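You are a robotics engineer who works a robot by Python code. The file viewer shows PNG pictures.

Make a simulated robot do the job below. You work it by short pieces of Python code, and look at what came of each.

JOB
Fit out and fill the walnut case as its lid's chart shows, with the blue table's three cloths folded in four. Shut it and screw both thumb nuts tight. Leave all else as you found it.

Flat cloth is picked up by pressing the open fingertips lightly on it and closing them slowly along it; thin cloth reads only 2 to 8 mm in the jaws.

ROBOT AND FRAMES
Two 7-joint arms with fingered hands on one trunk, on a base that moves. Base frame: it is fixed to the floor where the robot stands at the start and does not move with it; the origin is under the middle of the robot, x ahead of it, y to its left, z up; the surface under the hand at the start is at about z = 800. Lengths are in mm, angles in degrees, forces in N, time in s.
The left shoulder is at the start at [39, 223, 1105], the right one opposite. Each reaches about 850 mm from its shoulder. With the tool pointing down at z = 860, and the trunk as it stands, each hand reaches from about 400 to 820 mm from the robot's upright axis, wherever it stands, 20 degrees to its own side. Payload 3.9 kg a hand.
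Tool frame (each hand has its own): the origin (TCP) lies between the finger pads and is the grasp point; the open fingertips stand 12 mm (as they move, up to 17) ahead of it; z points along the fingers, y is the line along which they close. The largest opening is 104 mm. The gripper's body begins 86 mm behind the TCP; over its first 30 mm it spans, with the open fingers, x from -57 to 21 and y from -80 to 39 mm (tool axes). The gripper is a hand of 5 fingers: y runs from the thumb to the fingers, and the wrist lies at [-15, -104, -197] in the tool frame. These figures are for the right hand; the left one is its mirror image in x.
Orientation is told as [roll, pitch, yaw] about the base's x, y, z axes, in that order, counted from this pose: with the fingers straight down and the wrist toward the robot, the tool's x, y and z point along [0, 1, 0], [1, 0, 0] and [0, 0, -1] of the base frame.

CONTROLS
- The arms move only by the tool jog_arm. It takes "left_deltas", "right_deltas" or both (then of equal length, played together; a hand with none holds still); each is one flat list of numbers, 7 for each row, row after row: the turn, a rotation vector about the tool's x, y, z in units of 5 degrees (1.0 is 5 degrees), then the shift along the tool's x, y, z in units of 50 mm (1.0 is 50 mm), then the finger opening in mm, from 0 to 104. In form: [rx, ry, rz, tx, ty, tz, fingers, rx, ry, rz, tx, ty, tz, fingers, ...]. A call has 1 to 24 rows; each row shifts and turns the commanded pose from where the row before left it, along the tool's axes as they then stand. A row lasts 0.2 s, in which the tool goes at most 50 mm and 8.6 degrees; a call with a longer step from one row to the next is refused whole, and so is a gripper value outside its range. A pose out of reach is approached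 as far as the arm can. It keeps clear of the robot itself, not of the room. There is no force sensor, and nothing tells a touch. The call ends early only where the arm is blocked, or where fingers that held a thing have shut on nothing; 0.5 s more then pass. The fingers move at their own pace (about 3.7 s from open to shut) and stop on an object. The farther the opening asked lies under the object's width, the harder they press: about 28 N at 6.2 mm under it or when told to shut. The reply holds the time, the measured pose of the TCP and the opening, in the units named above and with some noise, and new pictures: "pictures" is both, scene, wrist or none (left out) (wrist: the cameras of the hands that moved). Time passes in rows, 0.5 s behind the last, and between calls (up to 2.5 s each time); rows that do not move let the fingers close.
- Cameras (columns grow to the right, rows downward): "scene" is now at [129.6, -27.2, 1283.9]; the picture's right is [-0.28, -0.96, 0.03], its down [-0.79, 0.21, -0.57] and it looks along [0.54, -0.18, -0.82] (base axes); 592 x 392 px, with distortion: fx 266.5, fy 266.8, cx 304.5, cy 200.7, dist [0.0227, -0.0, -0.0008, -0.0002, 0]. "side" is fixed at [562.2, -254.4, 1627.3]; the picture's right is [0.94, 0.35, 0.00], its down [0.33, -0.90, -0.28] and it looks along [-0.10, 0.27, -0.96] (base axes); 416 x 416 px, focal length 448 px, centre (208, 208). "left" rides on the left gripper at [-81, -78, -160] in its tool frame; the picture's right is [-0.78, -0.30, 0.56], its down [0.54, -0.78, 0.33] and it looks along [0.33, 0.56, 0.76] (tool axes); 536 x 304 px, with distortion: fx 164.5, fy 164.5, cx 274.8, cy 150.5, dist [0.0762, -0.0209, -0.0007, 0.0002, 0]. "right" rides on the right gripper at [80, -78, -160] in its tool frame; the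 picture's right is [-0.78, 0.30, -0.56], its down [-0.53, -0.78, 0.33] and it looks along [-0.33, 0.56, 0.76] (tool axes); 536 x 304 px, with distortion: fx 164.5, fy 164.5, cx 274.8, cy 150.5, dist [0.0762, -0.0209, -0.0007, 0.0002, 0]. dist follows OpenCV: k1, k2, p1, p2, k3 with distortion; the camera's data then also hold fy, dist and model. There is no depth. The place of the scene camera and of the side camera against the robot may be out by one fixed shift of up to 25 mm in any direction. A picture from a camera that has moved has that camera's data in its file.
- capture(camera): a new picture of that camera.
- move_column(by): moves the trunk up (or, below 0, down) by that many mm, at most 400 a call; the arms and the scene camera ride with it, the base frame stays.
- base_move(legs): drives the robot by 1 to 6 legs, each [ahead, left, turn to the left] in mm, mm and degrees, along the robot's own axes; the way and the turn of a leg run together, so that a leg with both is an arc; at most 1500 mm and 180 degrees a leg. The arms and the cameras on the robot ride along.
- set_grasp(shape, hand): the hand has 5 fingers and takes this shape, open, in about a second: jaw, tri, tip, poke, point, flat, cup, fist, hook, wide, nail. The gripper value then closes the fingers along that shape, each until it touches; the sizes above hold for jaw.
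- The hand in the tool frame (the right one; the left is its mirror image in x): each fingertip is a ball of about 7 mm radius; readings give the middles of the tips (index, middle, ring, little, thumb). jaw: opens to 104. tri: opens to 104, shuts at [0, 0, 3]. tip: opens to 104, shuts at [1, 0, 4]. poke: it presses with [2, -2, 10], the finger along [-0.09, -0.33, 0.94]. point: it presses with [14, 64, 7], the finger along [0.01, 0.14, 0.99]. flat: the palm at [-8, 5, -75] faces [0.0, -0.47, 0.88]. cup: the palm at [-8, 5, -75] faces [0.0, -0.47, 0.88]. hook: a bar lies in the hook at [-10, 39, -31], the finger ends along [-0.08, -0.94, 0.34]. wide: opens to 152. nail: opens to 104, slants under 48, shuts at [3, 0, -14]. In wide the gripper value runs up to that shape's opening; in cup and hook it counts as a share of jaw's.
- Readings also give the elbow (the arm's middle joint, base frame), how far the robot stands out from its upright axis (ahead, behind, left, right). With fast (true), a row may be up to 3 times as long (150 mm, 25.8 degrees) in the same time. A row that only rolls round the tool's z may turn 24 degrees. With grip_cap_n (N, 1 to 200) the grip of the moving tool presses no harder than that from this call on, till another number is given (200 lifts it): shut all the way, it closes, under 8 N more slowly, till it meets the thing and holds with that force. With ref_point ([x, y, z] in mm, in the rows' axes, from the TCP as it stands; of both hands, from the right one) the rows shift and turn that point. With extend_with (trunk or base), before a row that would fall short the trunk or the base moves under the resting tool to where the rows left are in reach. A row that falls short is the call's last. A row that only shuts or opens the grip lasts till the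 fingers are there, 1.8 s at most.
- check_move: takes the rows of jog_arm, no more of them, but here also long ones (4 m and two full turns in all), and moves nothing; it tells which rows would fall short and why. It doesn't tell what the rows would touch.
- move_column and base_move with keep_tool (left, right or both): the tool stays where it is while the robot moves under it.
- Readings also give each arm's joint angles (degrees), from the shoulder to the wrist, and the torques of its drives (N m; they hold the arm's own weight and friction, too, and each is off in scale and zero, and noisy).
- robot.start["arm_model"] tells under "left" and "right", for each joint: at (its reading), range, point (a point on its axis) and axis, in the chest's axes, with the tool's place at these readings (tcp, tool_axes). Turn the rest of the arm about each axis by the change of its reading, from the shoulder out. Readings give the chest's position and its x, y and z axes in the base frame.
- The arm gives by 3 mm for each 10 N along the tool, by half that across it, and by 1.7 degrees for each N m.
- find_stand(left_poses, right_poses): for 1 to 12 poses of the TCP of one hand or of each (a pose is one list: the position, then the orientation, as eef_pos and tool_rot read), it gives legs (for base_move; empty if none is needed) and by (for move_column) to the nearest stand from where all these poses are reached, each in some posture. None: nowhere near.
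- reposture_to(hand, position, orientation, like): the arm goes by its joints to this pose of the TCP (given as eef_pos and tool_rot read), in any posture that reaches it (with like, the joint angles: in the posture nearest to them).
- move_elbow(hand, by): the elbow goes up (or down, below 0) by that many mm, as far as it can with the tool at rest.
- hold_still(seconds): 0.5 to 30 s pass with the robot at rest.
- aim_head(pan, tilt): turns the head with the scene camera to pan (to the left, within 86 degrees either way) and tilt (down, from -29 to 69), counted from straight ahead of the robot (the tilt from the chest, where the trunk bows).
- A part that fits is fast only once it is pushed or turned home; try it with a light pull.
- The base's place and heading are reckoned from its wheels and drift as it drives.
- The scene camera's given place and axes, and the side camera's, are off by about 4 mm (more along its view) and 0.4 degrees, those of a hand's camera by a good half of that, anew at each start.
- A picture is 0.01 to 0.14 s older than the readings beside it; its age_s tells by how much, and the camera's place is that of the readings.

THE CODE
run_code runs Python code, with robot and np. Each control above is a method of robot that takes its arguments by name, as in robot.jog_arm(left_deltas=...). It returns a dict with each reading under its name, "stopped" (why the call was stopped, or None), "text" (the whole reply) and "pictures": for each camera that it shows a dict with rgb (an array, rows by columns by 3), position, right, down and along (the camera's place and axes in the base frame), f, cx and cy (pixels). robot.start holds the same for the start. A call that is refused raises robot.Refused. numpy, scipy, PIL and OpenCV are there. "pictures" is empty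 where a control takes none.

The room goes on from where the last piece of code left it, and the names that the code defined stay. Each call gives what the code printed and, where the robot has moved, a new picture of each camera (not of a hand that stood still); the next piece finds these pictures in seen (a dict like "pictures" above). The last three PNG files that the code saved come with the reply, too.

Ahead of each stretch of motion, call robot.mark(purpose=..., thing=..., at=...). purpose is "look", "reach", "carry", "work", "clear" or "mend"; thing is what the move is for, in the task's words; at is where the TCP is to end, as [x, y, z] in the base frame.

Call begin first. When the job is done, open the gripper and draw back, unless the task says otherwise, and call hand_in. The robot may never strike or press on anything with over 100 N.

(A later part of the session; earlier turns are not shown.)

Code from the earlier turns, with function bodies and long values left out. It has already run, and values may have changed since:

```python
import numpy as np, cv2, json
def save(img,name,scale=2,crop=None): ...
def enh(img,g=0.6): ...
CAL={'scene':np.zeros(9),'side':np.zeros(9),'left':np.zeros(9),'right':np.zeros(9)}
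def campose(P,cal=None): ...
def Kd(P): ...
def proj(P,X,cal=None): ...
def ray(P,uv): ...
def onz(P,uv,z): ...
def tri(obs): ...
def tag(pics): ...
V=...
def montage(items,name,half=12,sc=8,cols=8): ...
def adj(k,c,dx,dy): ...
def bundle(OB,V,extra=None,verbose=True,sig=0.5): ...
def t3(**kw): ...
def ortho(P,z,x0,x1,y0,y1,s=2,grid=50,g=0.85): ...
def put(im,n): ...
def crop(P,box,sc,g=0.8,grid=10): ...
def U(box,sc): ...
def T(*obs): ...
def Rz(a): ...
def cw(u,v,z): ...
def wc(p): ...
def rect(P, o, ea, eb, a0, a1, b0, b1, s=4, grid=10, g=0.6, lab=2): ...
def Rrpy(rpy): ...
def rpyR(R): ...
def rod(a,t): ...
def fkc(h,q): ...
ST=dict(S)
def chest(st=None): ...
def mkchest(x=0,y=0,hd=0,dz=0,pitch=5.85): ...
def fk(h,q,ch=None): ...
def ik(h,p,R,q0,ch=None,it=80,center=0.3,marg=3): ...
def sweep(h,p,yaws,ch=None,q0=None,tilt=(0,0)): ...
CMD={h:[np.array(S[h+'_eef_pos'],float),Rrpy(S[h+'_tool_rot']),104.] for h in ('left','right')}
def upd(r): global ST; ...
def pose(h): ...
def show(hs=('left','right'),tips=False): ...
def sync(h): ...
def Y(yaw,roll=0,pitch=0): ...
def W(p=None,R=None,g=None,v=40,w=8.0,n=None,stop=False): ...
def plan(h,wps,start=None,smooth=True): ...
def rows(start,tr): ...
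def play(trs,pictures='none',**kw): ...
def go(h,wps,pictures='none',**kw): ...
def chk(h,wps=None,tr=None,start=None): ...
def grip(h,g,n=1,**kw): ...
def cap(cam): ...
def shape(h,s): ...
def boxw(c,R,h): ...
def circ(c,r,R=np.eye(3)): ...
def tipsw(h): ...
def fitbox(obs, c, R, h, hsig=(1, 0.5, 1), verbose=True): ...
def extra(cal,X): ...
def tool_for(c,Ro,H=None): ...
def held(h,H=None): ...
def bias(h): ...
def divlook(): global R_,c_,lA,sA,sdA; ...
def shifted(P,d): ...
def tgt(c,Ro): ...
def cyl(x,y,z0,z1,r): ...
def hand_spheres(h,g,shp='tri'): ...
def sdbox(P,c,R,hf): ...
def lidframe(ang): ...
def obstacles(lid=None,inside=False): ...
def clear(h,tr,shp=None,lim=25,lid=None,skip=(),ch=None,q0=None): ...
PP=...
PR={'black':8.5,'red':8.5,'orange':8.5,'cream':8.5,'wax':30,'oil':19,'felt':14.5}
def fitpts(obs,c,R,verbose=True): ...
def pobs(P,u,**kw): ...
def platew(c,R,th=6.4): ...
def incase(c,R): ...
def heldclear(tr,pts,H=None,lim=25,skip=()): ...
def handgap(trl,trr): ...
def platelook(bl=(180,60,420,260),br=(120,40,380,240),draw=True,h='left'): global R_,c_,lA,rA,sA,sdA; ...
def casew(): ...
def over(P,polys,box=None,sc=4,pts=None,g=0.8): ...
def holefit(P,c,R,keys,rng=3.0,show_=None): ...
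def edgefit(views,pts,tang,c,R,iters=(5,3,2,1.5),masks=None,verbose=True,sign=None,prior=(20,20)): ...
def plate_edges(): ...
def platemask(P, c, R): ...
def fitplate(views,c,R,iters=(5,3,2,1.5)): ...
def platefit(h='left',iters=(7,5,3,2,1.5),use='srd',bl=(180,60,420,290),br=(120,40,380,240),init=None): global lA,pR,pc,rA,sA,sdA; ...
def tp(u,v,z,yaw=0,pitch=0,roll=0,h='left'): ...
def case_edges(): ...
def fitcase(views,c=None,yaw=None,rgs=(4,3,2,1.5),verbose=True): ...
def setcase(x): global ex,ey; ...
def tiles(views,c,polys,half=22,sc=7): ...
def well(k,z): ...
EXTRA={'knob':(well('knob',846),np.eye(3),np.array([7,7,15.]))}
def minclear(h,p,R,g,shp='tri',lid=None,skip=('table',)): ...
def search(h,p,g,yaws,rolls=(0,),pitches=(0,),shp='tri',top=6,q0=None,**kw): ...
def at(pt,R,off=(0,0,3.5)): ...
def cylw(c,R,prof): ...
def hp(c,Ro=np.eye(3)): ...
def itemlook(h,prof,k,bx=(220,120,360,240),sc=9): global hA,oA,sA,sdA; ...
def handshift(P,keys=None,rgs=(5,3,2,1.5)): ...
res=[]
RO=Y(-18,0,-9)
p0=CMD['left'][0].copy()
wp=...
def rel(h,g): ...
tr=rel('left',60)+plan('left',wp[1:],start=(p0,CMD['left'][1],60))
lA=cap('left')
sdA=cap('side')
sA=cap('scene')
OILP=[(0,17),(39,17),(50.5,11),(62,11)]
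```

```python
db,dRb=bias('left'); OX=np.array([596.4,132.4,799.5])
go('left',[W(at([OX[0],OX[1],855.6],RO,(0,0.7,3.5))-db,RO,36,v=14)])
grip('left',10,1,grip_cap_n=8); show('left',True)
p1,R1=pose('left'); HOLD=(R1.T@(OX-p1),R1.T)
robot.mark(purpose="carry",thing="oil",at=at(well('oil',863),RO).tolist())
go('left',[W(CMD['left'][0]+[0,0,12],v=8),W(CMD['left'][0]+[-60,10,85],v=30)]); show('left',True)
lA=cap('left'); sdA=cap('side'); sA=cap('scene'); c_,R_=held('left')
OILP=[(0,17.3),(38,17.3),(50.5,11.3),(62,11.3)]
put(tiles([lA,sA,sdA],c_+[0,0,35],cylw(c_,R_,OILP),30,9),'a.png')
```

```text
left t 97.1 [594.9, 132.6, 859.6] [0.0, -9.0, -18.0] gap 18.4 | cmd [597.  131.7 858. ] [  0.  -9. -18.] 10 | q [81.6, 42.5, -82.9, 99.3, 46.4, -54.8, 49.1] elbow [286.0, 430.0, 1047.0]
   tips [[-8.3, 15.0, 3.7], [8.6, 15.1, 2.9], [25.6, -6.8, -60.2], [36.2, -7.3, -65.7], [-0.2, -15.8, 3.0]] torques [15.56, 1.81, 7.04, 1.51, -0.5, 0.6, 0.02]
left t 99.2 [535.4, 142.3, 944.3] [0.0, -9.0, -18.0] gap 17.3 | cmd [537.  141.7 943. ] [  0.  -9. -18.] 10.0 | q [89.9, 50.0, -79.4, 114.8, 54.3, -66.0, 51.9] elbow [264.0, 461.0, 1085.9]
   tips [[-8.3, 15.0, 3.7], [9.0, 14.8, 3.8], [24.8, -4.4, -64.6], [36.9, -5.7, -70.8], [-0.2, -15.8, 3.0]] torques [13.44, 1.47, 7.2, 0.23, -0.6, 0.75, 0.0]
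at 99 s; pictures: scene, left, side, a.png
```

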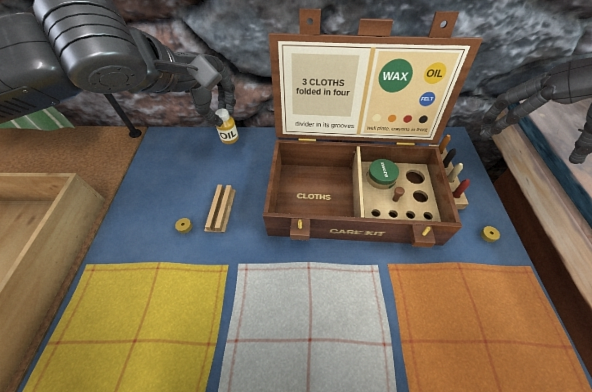

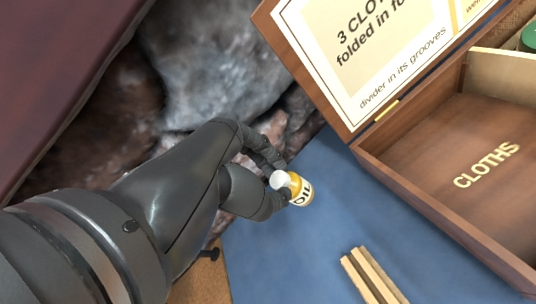

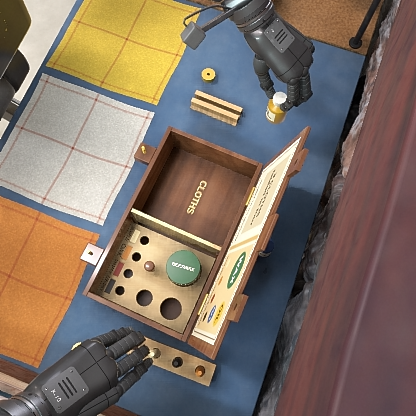

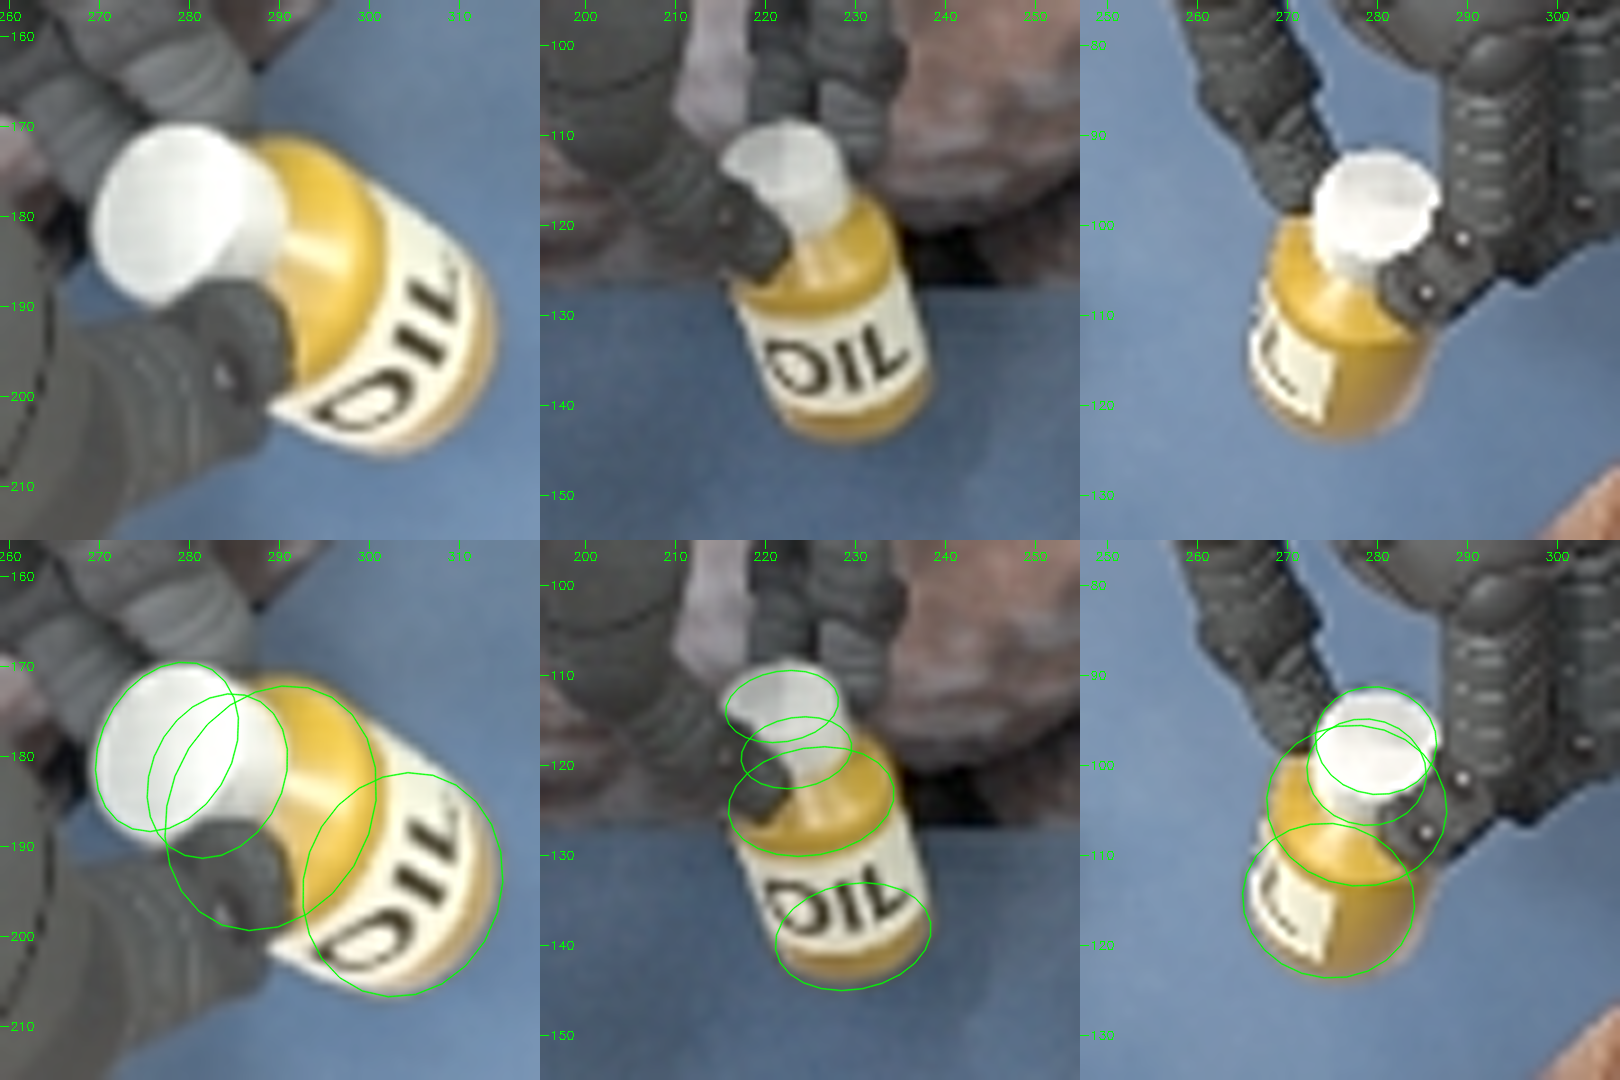

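```python
import inspect, time
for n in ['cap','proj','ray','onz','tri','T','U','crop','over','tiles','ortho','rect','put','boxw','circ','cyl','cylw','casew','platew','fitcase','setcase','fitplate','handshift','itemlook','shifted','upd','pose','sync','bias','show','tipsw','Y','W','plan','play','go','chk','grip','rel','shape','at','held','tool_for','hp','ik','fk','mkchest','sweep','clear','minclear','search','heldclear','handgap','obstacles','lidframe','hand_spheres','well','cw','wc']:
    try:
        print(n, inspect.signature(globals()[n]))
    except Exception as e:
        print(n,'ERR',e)
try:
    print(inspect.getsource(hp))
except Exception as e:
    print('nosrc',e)
print(CMD, HOLD, db, OILP, EXTRA)
s=cap('scene'); d=cap('side')
put(s['rgb'],'a.png'); put(d['rgb'],'b.png')
```

```text
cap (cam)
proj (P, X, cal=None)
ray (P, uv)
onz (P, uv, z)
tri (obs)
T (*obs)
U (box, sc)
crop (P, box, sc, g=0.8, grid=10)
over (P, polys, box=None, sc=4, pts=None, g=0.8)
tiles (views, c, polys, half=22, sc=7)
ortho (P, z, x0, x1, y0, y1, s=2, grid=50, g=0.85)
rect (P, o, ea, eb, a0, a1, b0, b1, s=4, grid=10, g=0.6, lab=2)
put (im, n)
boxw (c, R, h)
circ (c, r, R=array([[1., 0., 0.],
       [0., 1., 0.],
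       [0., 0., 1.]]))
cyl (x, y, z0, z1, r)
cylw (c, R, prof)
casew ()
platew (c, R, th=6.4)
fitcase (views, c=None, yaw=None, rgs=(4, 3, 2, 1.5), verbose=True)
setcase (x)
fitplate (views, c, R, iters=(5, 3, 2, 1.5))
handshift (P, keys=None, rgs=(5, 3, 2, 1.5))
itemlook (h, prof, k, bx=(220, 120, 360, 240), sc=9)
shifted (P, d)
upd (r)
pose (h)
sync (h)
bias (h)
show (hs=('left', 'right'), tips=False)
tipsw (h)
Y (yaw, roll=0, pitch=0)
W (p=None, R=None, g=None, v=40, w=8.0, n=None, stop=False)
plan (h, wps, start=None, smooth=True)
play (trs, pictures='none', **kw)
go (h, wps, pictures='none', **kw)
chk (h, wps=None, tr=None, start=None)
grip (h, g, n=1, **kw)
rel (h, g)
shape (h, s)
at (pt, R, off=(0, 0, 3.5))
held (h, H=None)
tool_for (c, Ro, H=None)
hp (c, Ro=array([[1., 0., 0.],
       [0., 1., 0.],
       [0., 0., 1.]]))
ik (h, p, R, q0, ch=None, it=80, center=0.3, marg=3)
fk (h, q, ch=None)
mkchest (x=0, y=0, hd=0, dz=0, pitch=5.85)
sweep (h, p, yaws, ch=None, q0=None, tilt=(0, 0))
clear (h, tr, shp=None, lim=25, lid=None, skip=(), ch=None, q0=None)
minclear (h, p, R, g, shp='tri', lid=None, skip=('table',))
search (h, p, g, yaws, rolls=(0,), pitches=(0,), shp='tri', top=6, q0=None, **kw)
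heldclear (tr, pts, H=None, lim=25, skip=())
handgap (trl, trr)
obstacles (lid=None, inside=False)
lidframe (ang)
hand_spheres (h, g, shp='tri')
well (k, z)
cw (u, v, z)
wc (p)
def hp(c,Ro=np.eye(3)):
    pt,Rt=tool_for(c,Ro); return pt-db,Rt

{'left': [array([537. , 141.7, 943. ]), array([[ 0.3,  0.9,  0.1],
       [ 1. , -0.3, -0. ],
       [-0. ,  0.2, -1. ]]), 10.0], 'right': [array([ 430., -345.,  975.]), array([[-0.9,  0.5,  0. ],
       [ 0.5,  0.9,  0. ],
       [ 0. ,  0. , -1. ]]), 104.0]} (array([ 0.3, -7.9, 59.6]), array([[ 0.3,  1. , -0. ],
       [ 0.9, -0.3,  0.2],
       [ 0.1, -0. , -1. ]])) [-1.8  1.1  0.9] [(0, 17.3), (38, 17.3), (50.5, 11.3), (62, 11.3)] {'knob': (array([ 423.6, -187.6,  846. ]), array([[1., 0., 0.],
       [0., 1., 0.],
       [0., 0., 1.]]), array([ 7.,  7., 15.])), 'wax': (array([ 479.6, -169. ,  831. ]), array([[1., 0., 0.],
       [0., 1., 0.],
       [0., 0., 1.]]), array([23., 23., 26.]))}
at 99 s; pictures: a.png, b.png
```

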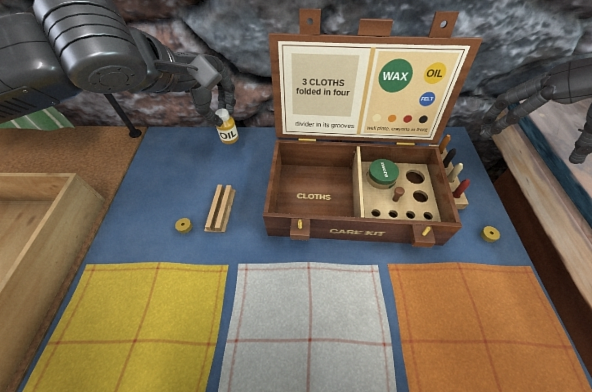

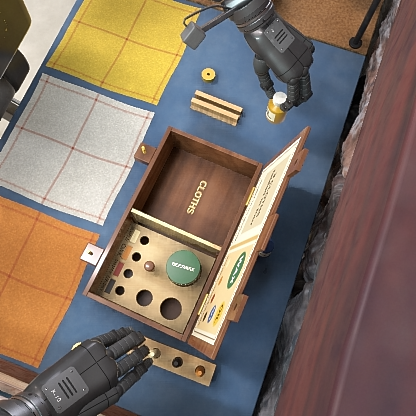

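```python
print(PP,PR)
for k in PP: print(k, well(k,832.2))
show()
db=np.array([-1.4,0.7,1.1])
w0=well('oil',808)
for yaw in (-30,-15,0,15,30,45):
    p,R=hp(w0,Rz(yaw))
    print(yaw,np.round(rpyR(R)),p,minclear('left',p+db,R,17,'tri')[:4],minclear('left',p+db,R,28,'tri')[:2],ik('left',p,R,ST['left_joint angles'])[1:])
```

```text
{'black': (-46.2, -48.6), 'red': (-46.2, -16.4), 'orange': (-46.2, 15.7), 'cream': (-46.2, 48.1), 'wax': (40.6, 29.9), 'oil': (47.6, -40.4), 'felt': (-1.9, -42.4), 'FR': (-83.4, -70.4), 'FL': (-83.4, 70.4), 'BL': (83.4, 70.4), 'BR': (83.4, -70.4), 'knob': (-13.9, 7.4)} {'black': 8.5, 'red': 8.5, 'orange': 8.5, 'cream': 8.5, 'wax': 30, 'oil': 19, 'felt': 14.5}
black [ 388.1 -242.   832.2]
red [ 390.1 -209.8  832.2]
orange [ 392.1 -177.8  832.2]
cream [ 394.1 -145.4  832.2]
wax [ 479.6 -169.   832.2]
oil [ 482.2 -239.6  832.2]
felt [ 432.7 -238.5  832.2]
FR [ 349.6 -261.4  832.2]
FL [ 358.4 -120.9  832.2]
BL [ 524.9 -131.3  832.2]
BR [ 516.1 -271.8  832.2]
knob [ 423.8 -188.1  832.2]
left t 99.2 [535.4, 142.3, 944.3] [0.0, -9.0, -18.0] gap 17.3 | cmd [537.  141.7 943. ] [  0.  -9. -18.] 10.0 | q [89.9, 50.0, -79.4, 114.8, 54.3, -66.0, 51.9] elbow [264.0, 461.0, 1085.9]
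right t 99.2 [429.4, -344.0, 975.9] [0.2, -0.1, 59.8] gap 103.1 | cmd [ 430. -345.  975.] [ 0.  0. 60.] 104.0 | q [-20.4, 106.8, 26.8, 104.4, 130.7, -58.2, -46.7] elbow [101.0, -534.0, 1190.9]
-30 [  0.  -9. -48.] [ 482.4 -239.4  867. ] [(2.3, 'rwall', 'finger'), (3.1, 'lid', 'curled'), (10.3, 'back', 'finger'), (26.0, 'wax', 'thumb')] [(0.4, 'rwall', 'finger'), (3.1, 'lid', 'curled')] (np.float64(0.0017991164578234219), np.float64(17.172102524105643))
-15 [  0.  -9. -33.] [ 482.2 -239.7  867. ] [(4.8, 'rwall', 'finger'), (8.9, 'back', 'finger'), (9.8, 'lid', 'finger'), (30.1, 'wax', 'thumb')] [(3.3, 'rwall', 'finger'), (5.6, 'back', 'finger')] (np.float64(0.0027712655627671586), np.float64(13.272576225568653))
0 [  0.  -9. -18.] [ 482.1 -240.1  867. ] [(8.2, 'lid', 'finger'), (8.7, 'rwall', 'finger'), (9.0, 'back', 'finger'), (35.2, 'wax', 'thumb')] [(5.2, 'back', 'finger'), (6.4, 'lid', 'finger')] (np.float64(0.004533146180118005), np.float64(7.894548558470456))
15 [ 0. -9. -3.] [ 482.1 -240.5  867. ] [(9.1, 'lid', 'finger'), (10.3, 'back', 'finger'), (13.6, 'rwall', 'finger'), (33.5, 'wax', 'finger')] [(6.4, 'back', 'finger'), (7.2, 'lid', 'finger')] (np.float64(40.43370681982021), np.float64(3.0))
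30 [ 0. -9. 12.] [ 482.2 -240.9  867. ] [(7.7, 'lid', 'finger'), (8.7, 'back', 'finger'), (14.8, 'rwall', 'thumb'), (29.8, 'wax', 'finger')] [(5.0, 'back', 'finger'), (5.9, 'lid', 'finger')] (np.float64(172.21715306550706), np.float64(3.0))
45 [ 0. -9. 27.] [ 482.4 -241.2  867. ] [(8.6, 'back', 'finger'), (8.6, 'rwall', 'thumb'), (9.0, 'lid', 'finger'), (26.9, 'wax', 'finger')] [(5.3, 'back', 'finger'), (6.5, 'rwall', 'thumb')] (np.float64(236.0586917032936), np.float64(3.0))
at 99 s; pictures: none, as the robot has not moved
```

```python
Ro=Rz(-4)
c0,_=held('left')
wv=well('oil',839)
pa,Ra=hp([478,60,897],Ro); pb,_=hp([465,-200,897],Ro); pc,_=hp([wv[0]-2,wv[1],880],Ro); pd,_=hp(wv,Ro)
tr=plan('left',[W(pa,Ra,v=35),W(pb,v=40),W(pc,v=25),W(pd,v=15)])
print(len(tr)); clear('left',tr)
bp=np.array([[17.3*np.cos(a),17.3*np.sin(a),z] for a in np.linspace(0,6.28,12) for z in (0,20,38)])
heldclear(tr,bp)
handgap(tr,[CMD['right']])
print(chk('left',tr=tr))
```

```text
16
ik err 0.0 margin 9 end q [ 91. -14. -91.  78.  41. -75.  76.] {'lid': (15.4, 'finger', 15), 'rwall': (21.3, 'finger', 15)}
held {'back': (19.9, 15), 'lwall': (21.9, 3), 'rwall': (12.6, 13)}
hands (22, 'palm', 'finger', 12)
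every row is in reach
left fingertips at the last pose, as now bent (base frame): [[492.0, -253.0, 897.0], [498.0, -237.0, 897.0], [476.0, -211.0, 962.0], [479.0, -199.0, 968.0], [466.0, -234.0, 893.0]]
at 99 s; pictures: scene, side
```

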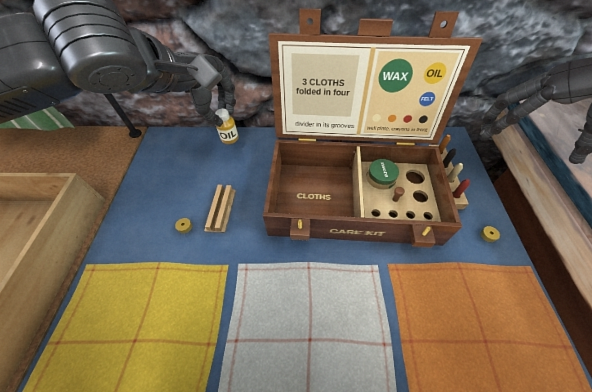

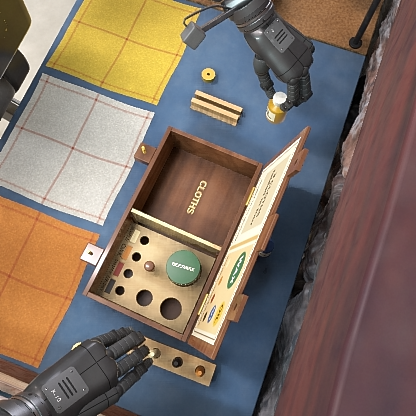

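```python
pe,_=hp(well('oil',808),Ro)
handgap(plan('left',[W(pe)],start=tr[-1]),[CMD['right']])
robot.mark(purpose='carry',thing='oil bottle',at=[float(x) for x in pe])
play({'left':tr}); show('left'); print(bias('left')[0])
itemlook('left',OILP,'oil')
sh=handshift(hA)
```

```text
hands (26, 'palm', 'finger', 0)
left t 102.8 [480.1, -240.1, 899.0] [0.1, -9.0, -21.9] gap 17.5 | cmd [ 482.2 -240.   898. ] [ -0.  -9. -22.] 10.0 | q [91.2, -13.0, -90.2, 79.3, 41.1, -76.0, 76.2] elbow [353.0, 130.0, 1081.0]
[-2.1 -0.1  1. ]
model bottom - well [-0.6 -0.7  6.7]
shift [-0.3  3. ] 63 px 0.24
at 103 s; pictures: scene, left, side, a.png, b.png
```

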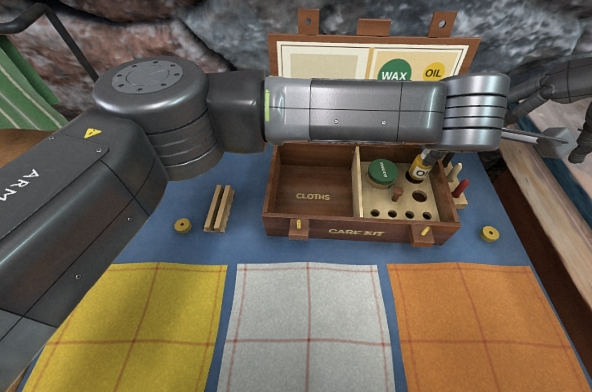

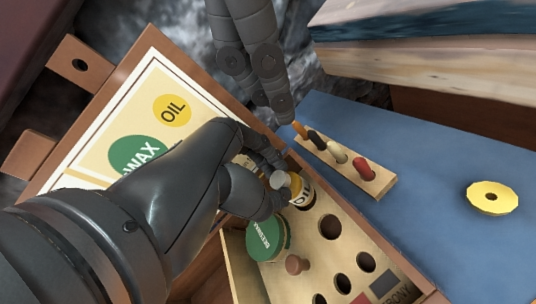

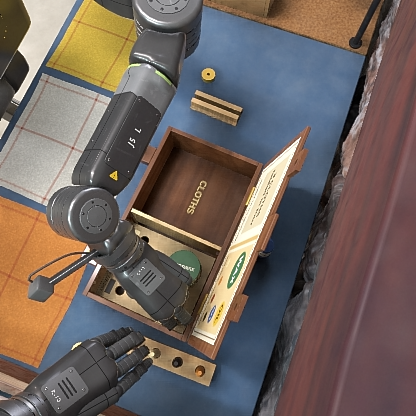

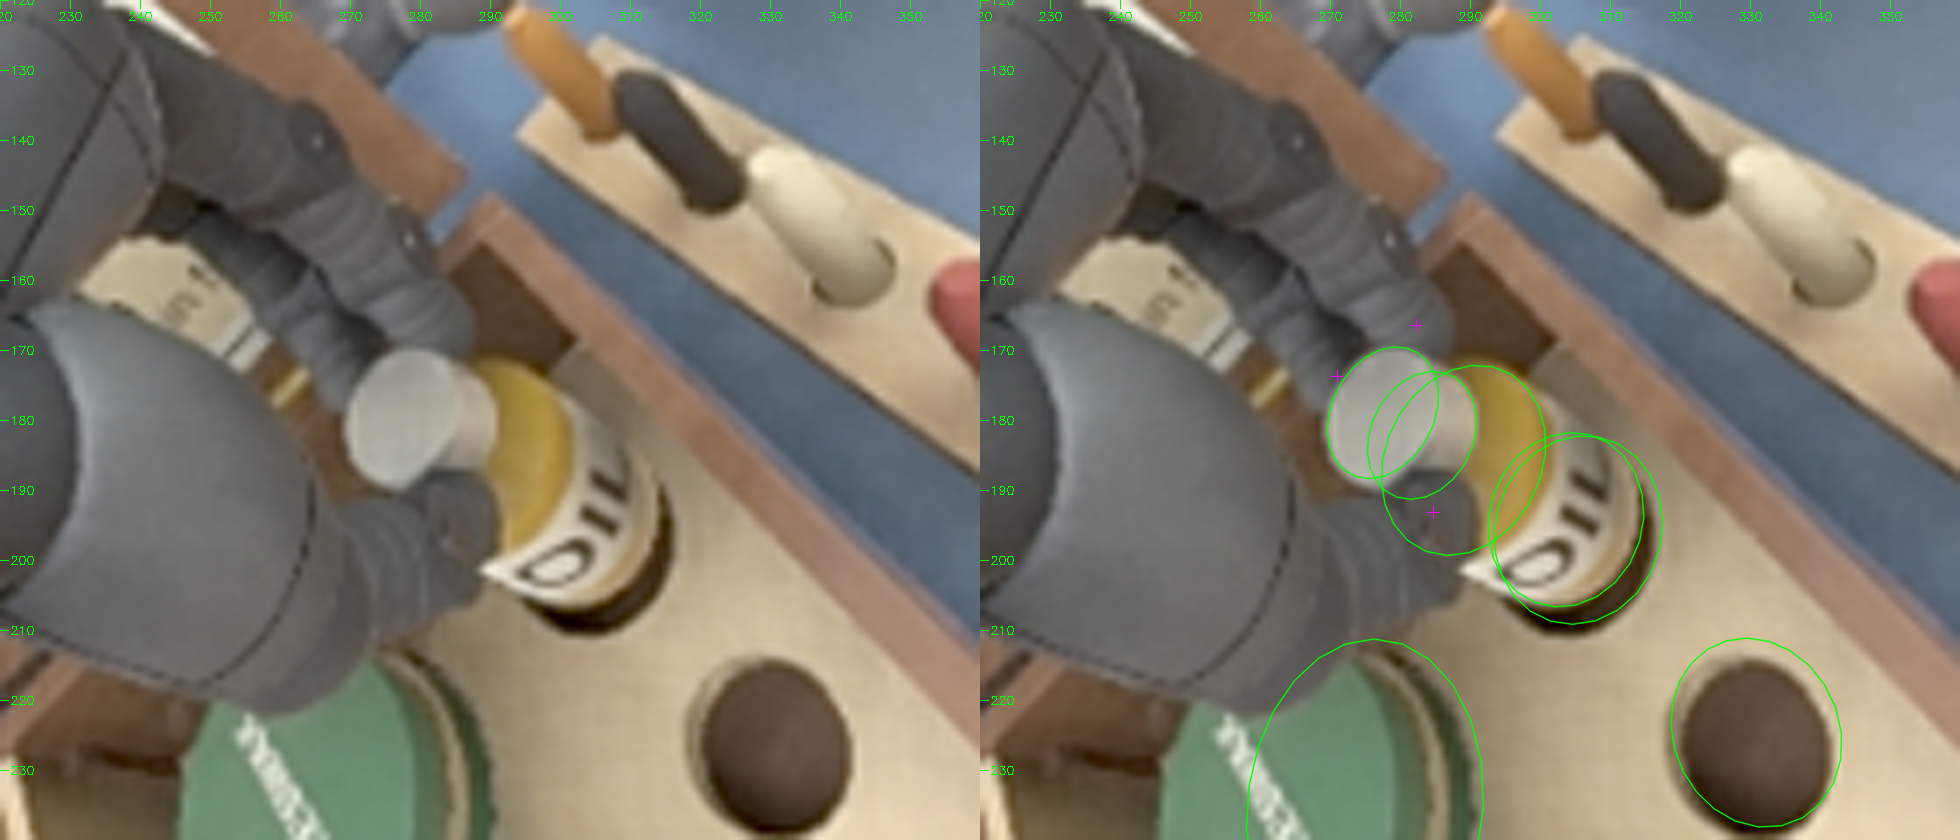

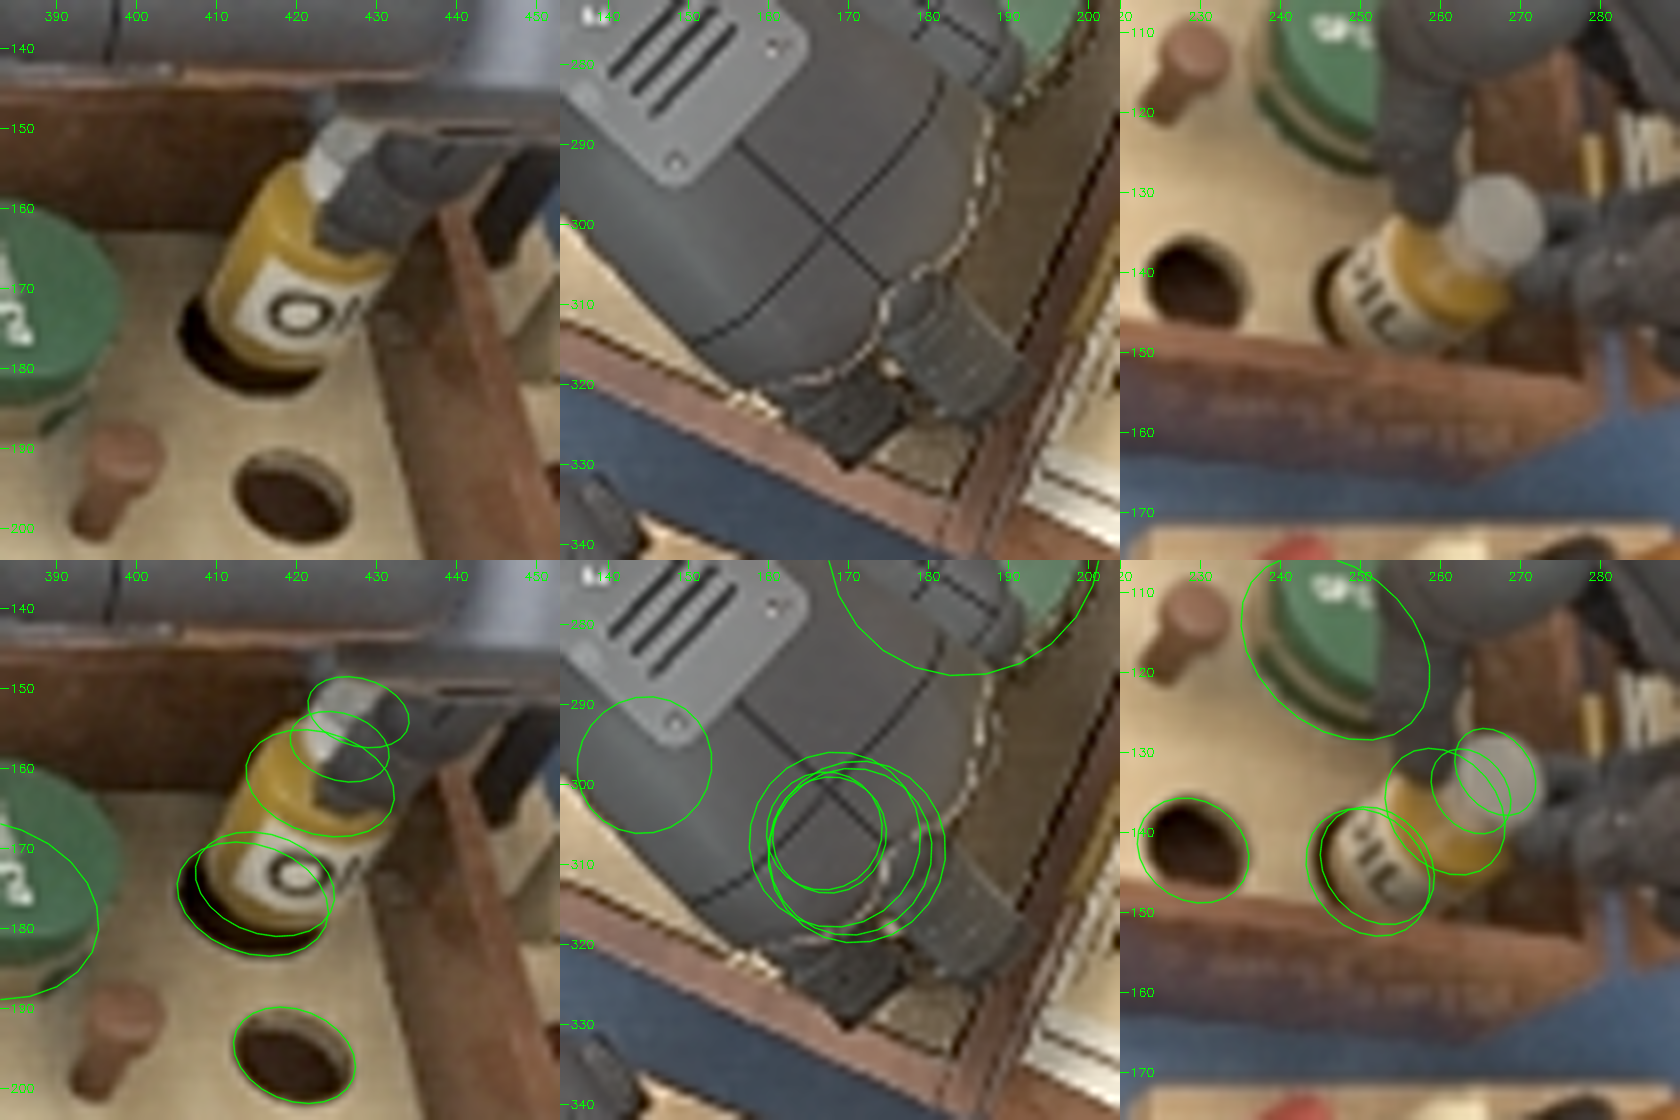

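```python
V['l_oil']=hA; V['r_park']=oA; V['s_oil']=sA
p0=CMD['left'][0].copy()
p1=p0+[0.0,3.2,-2]; p2=p1+[0,0,-12]; p3=p0+[0,3.2,-30.5]
go('left',[W(p1,v=4,stop=False),W(p2,v=7),W(p3,v=9)]); show('left'); print(bias('left')[0], held('left')[0])
itemlook('left',OILP,'oil')
```

```text
left t 104.5 [480.3, -236.6, 868.5] [0.1, -9.0, -21.9] gap 17.2 | cmd [ 482.2 -236.8  867.5] [ -0.  -9. -22.] 10.0 | q [88.1, -12.5, -92.5, 79.3, 38.0, -74.3, 77.6] elbow [351.0, 133.0, 1063.0]
[-1.9  0.2  1. ] [ 481.8 -236.8  808.4]
model bottom - well [ -0.6   2.8 -23.8]
at 104 s; pictures: scene, left, side, a.png, b.png
```

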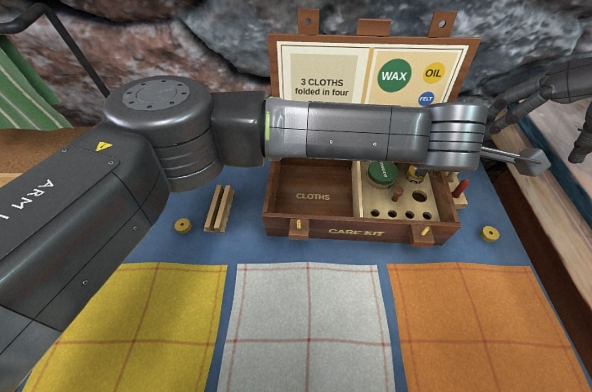

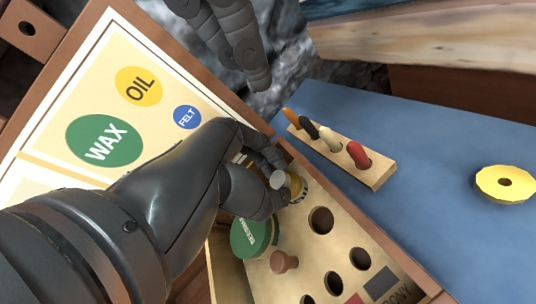

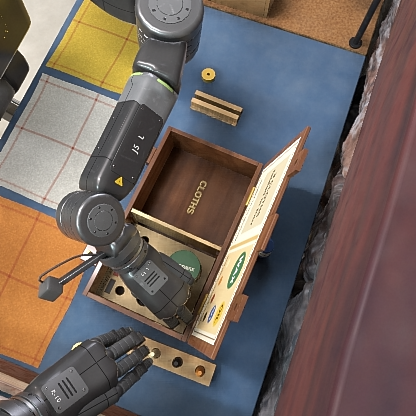

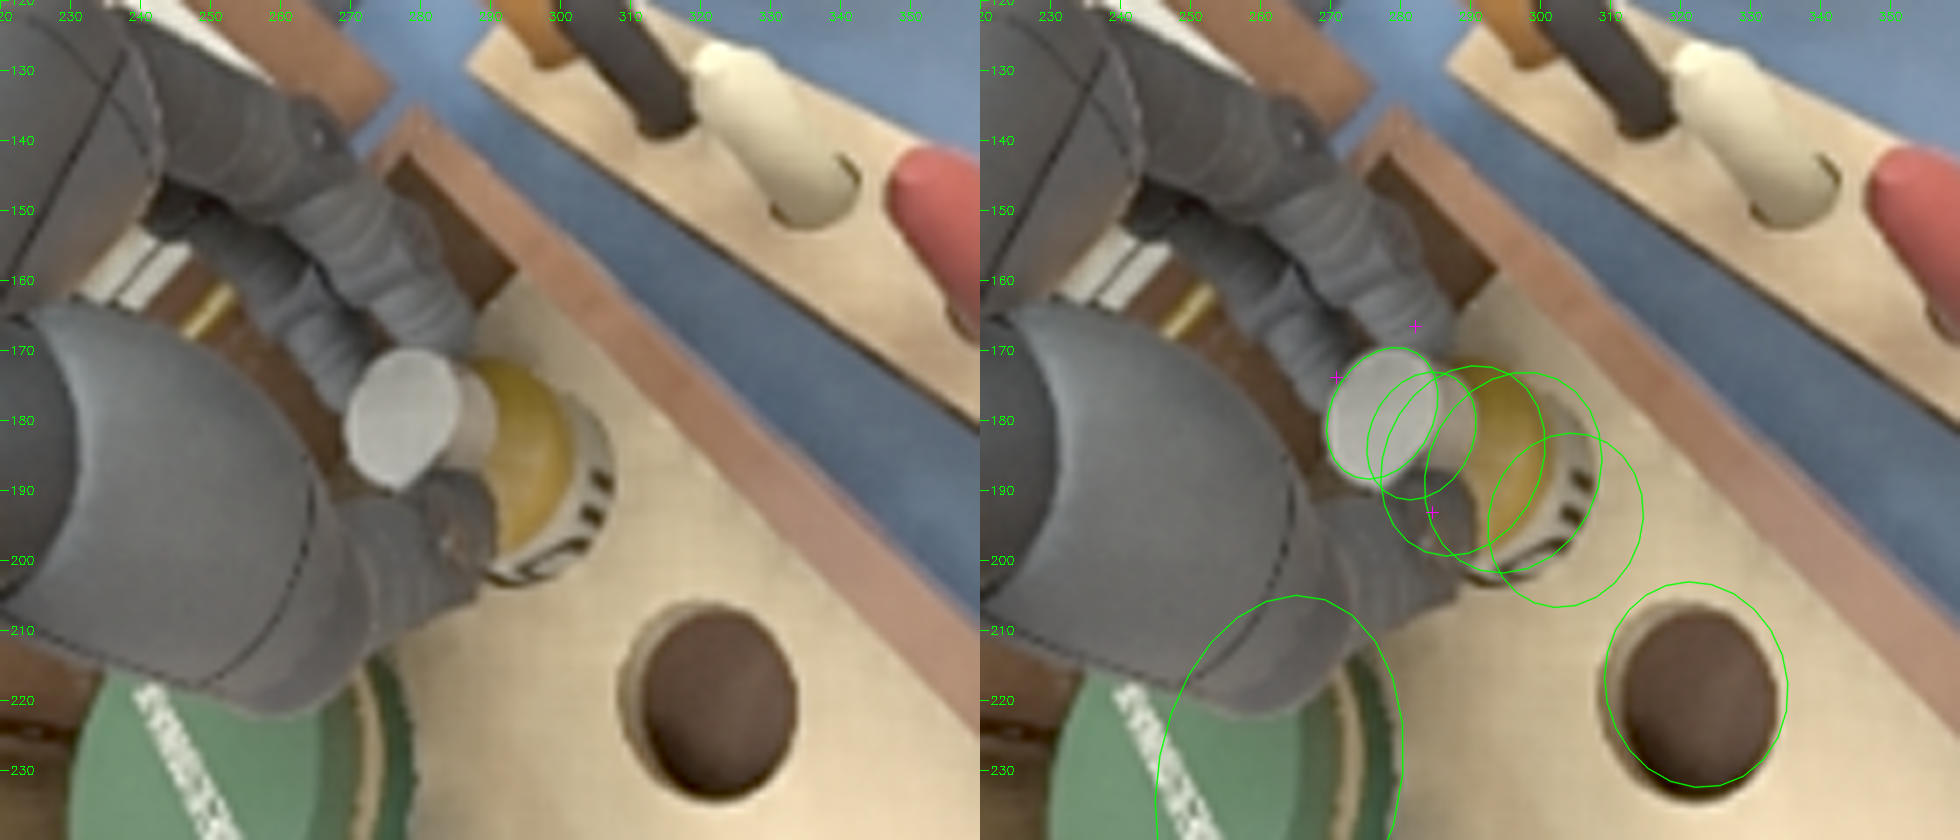

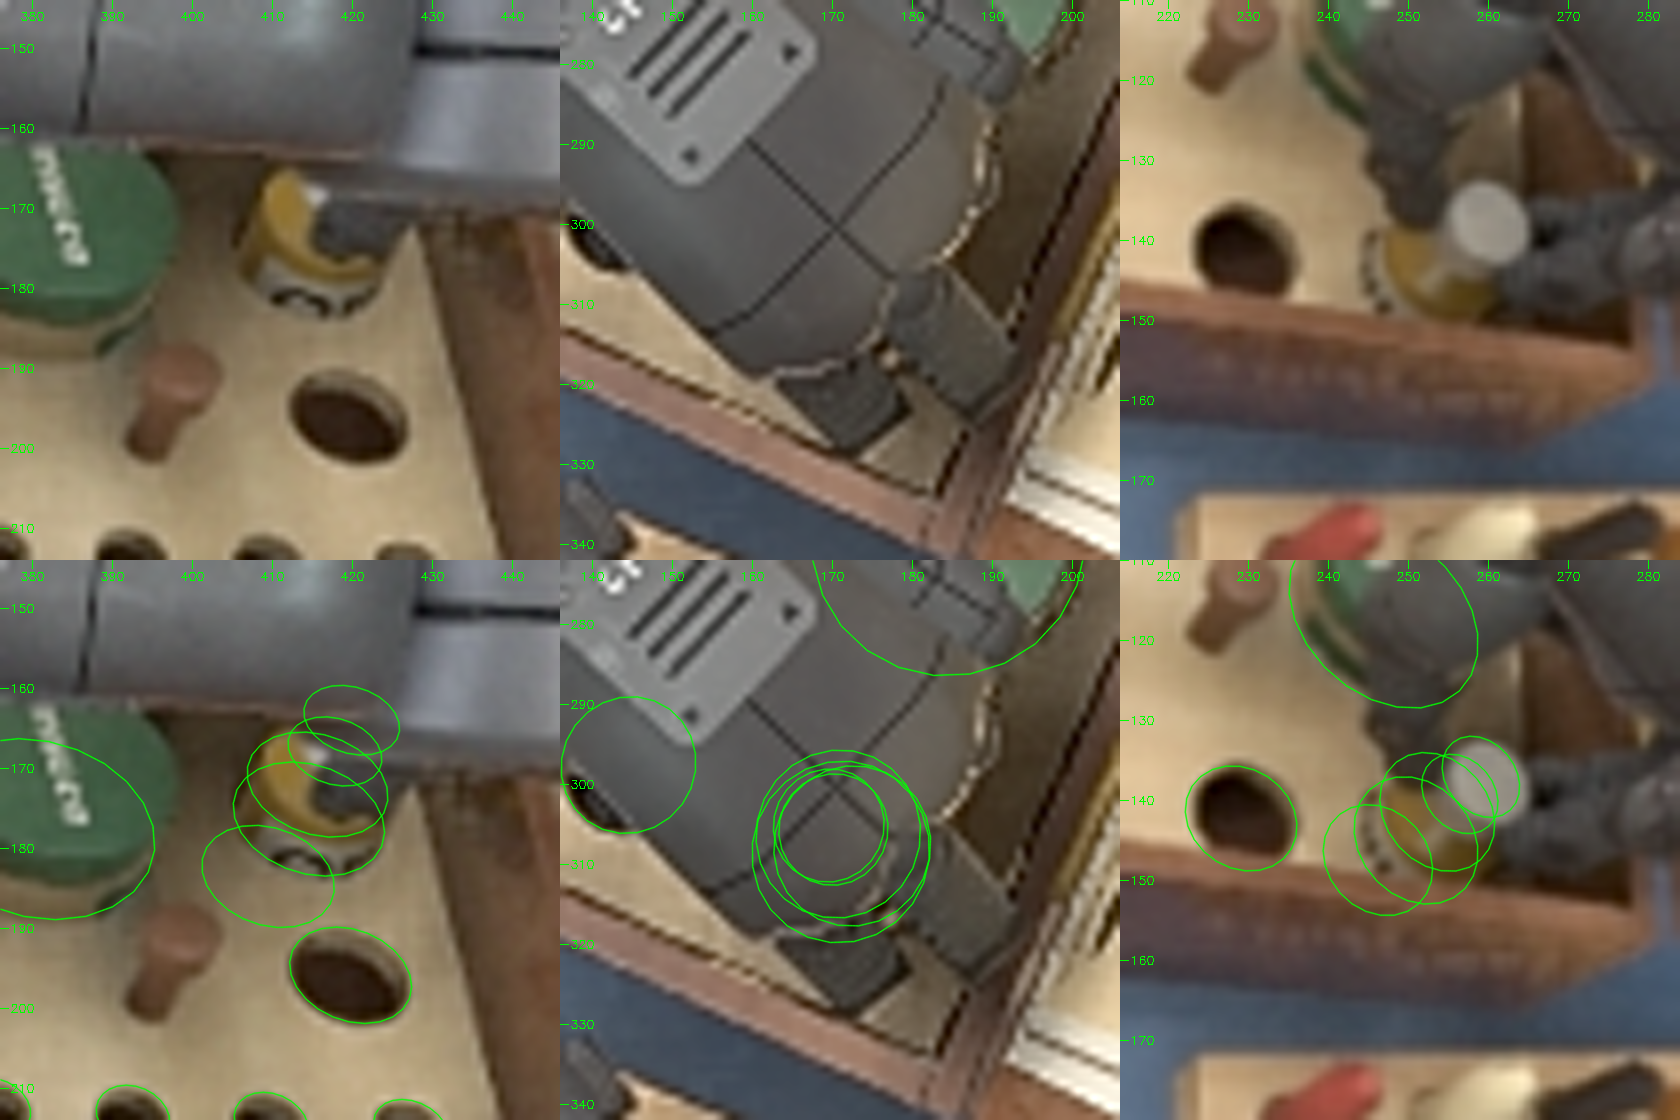

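```python
V['l_oil2']=hA
print(CAL)
o,R=lidframe(104)
ims=[rect(P,o,R[:,1]*-1,-R[:,0],-180,180,120,240,s=4) for P in (sA,sdA,V['l_oil'],oA)]
put(np.vstack(ims),'a.png')
```

```text
{'scene': array([ -6.4,  -8.8, -12.8,  -0.8,   0.5,   7.2,  -0.1,   0. ,  -0.1]), 'side': array([ -3.1, -10.5, -11.4,  -0.3,   0.4,   0.9,  -0.1,  -0. ,  -0.1]), 'left': array([ 0. , -0. ,  0. , -1.6,  0.5,  0.7, -0. ,  0.1, -0. ]), 'right': array([-0. ,  0. ,  0. , -0.1, -0.2, -2.5, -0.1, -0.1, -0.1])}
at 104 s; pictures: a.png
```

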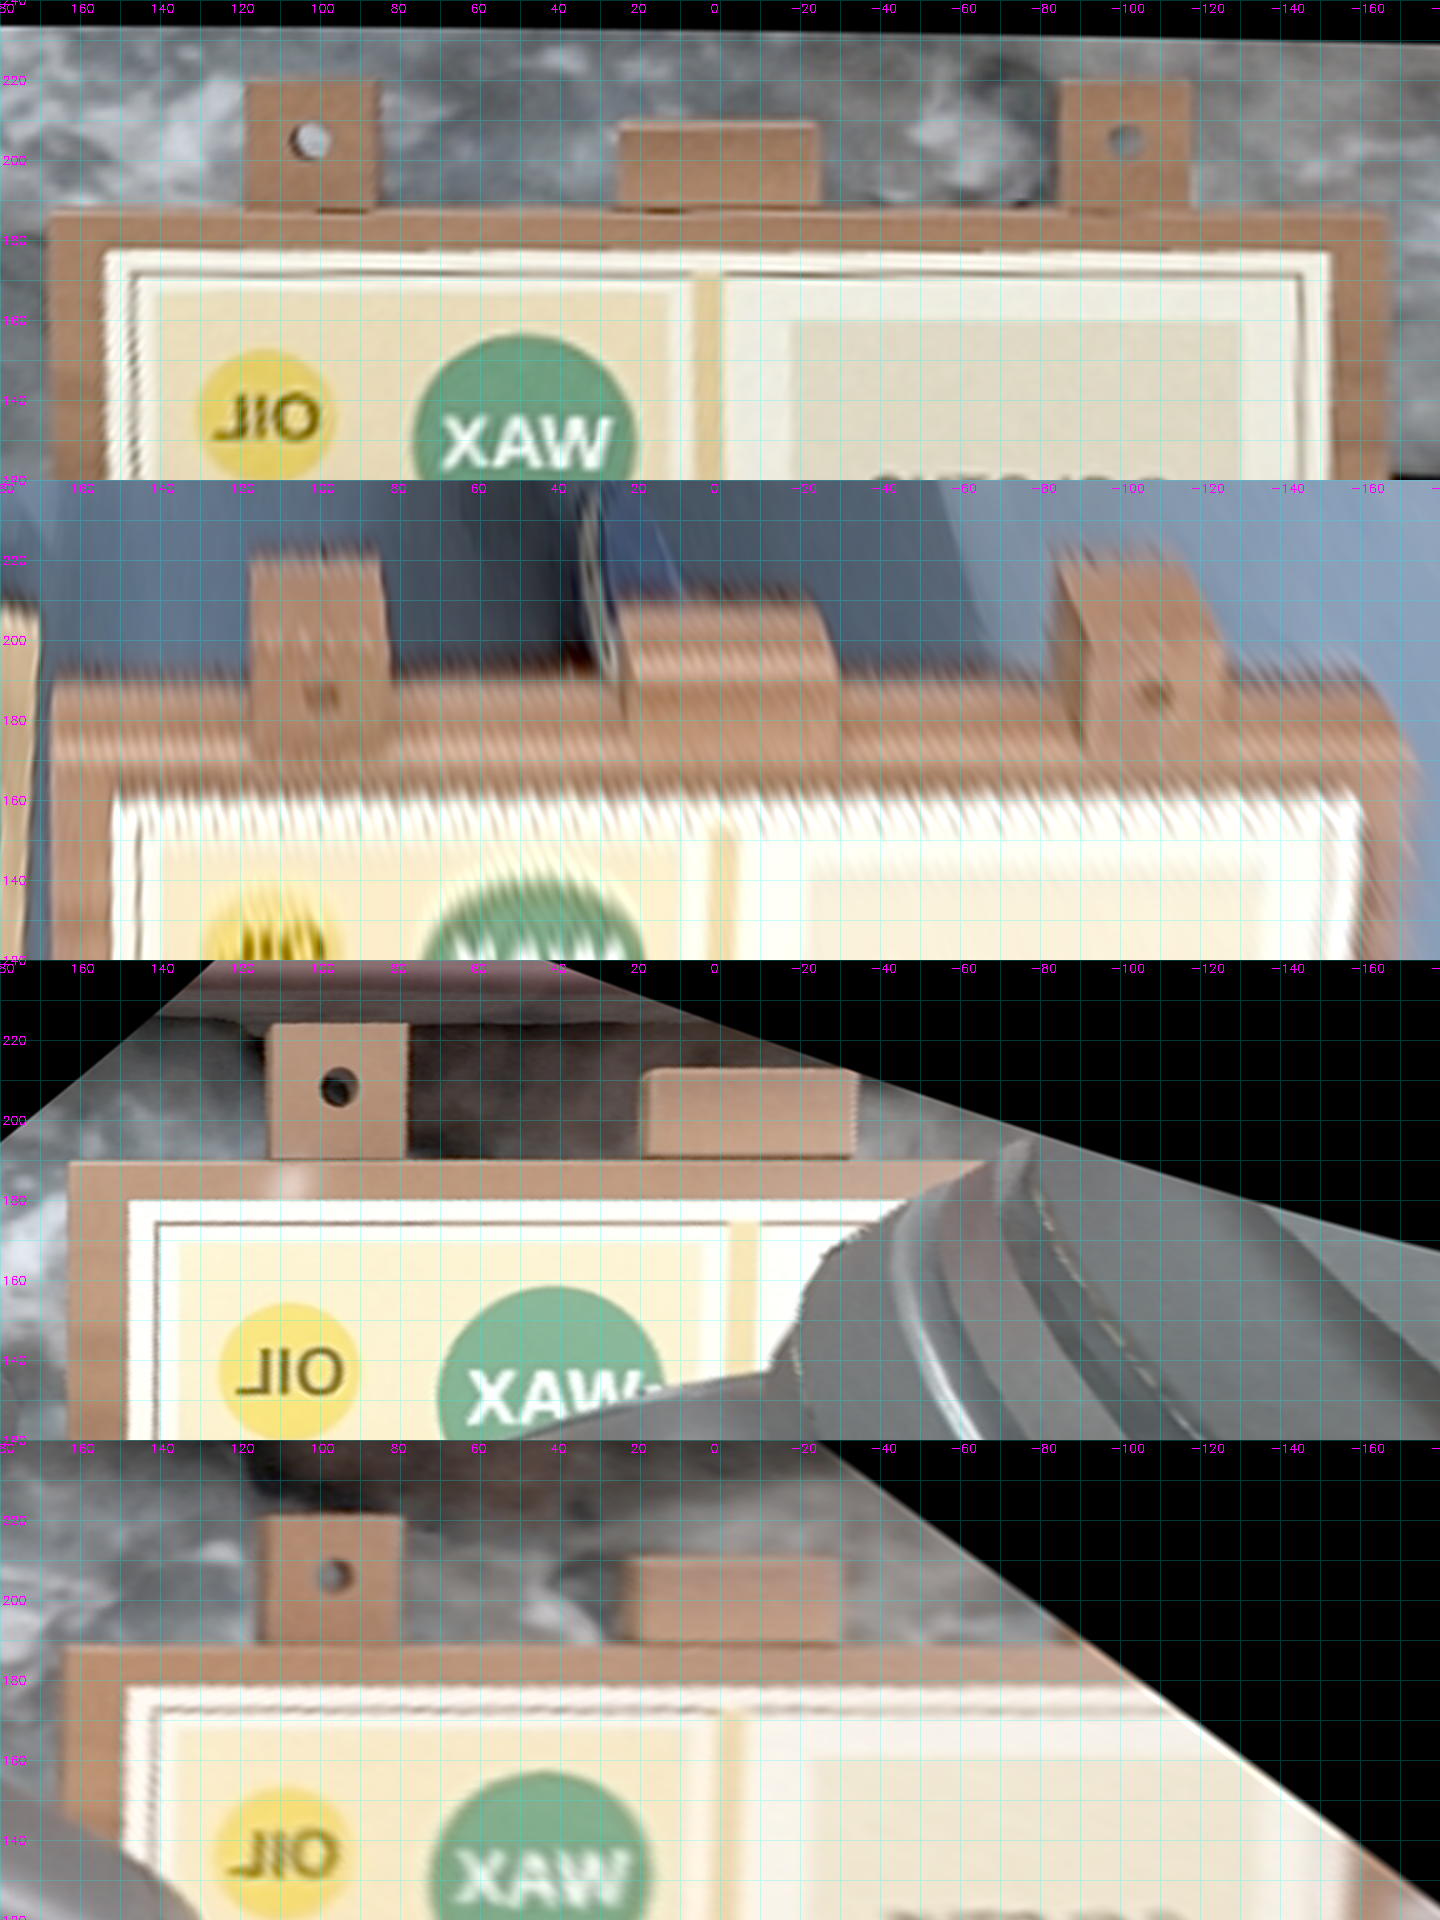

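```python
o,R=lidframe(104)
def lp(P,a,b): return (P,proj(P,o-R[:,1]*a-R[:,0]*b)[0])
S_,D_,L_,R_=sA,sdA,V['l_oil'],oA
for nm,obs in (('holeR',[lp(S_,102.5,204.5),lp(D_,99.5,186),lp(L_,95.3,208.3),lp(R_,96.3,206)]),('holeL',[lp(S_,-101.5,204.7),lp(D_,-109,187)]),
  ('tabR',[lp(S_,25.5,209),lp(L_,19,212.5),lp(R_,22,210.5)]),('tabL',[lp(S_,-25,209),lp(L_,-34,212),lp(R_,-30.5,210.5)]),('cornerR',[lp(S_,169,187),lp(L_,164,189.5),lp(R_,165.5,188.5)])):
    X,e=tri(obs); print(nm,X,round(e,1),'case',wc(X),'lid',R.T@(X-o))
put(crop(sdA,(195,110,335,370),6),'a.png')
put(crop(sdA,(230,215,300,285),14),'b.png')
```

```text
holeR [ 576.1 -217.5 1075.5] 1.9 case [ 138.6  -99.3 1075.5] lid [-205.8  -99.3   -6.3]
holeL [ 589.7  -17.9 1074.7] 0.3 case [ 139.8  100.7 1074.7] lid [-205.3  100.7   -5.1]
tabR [ 582.4 -142.5 1079.5] 1.4 case [ 140.2  -24.  1079.5] lid [-210.   -24.    -5.7]
tabL [ 584.7  -92.1 1079.2] 1.1 case [ 139.4   26.4 1079.2] lid [-209.5   26.4   -6.5]
cornerR [ 570.5 -283.2 1057.9] 1.1 case [ 137.1 -165.2 1057.9] lid [-188.4 -165.2   -3.6]
at 104 s; pictures: a.png, b.png
```

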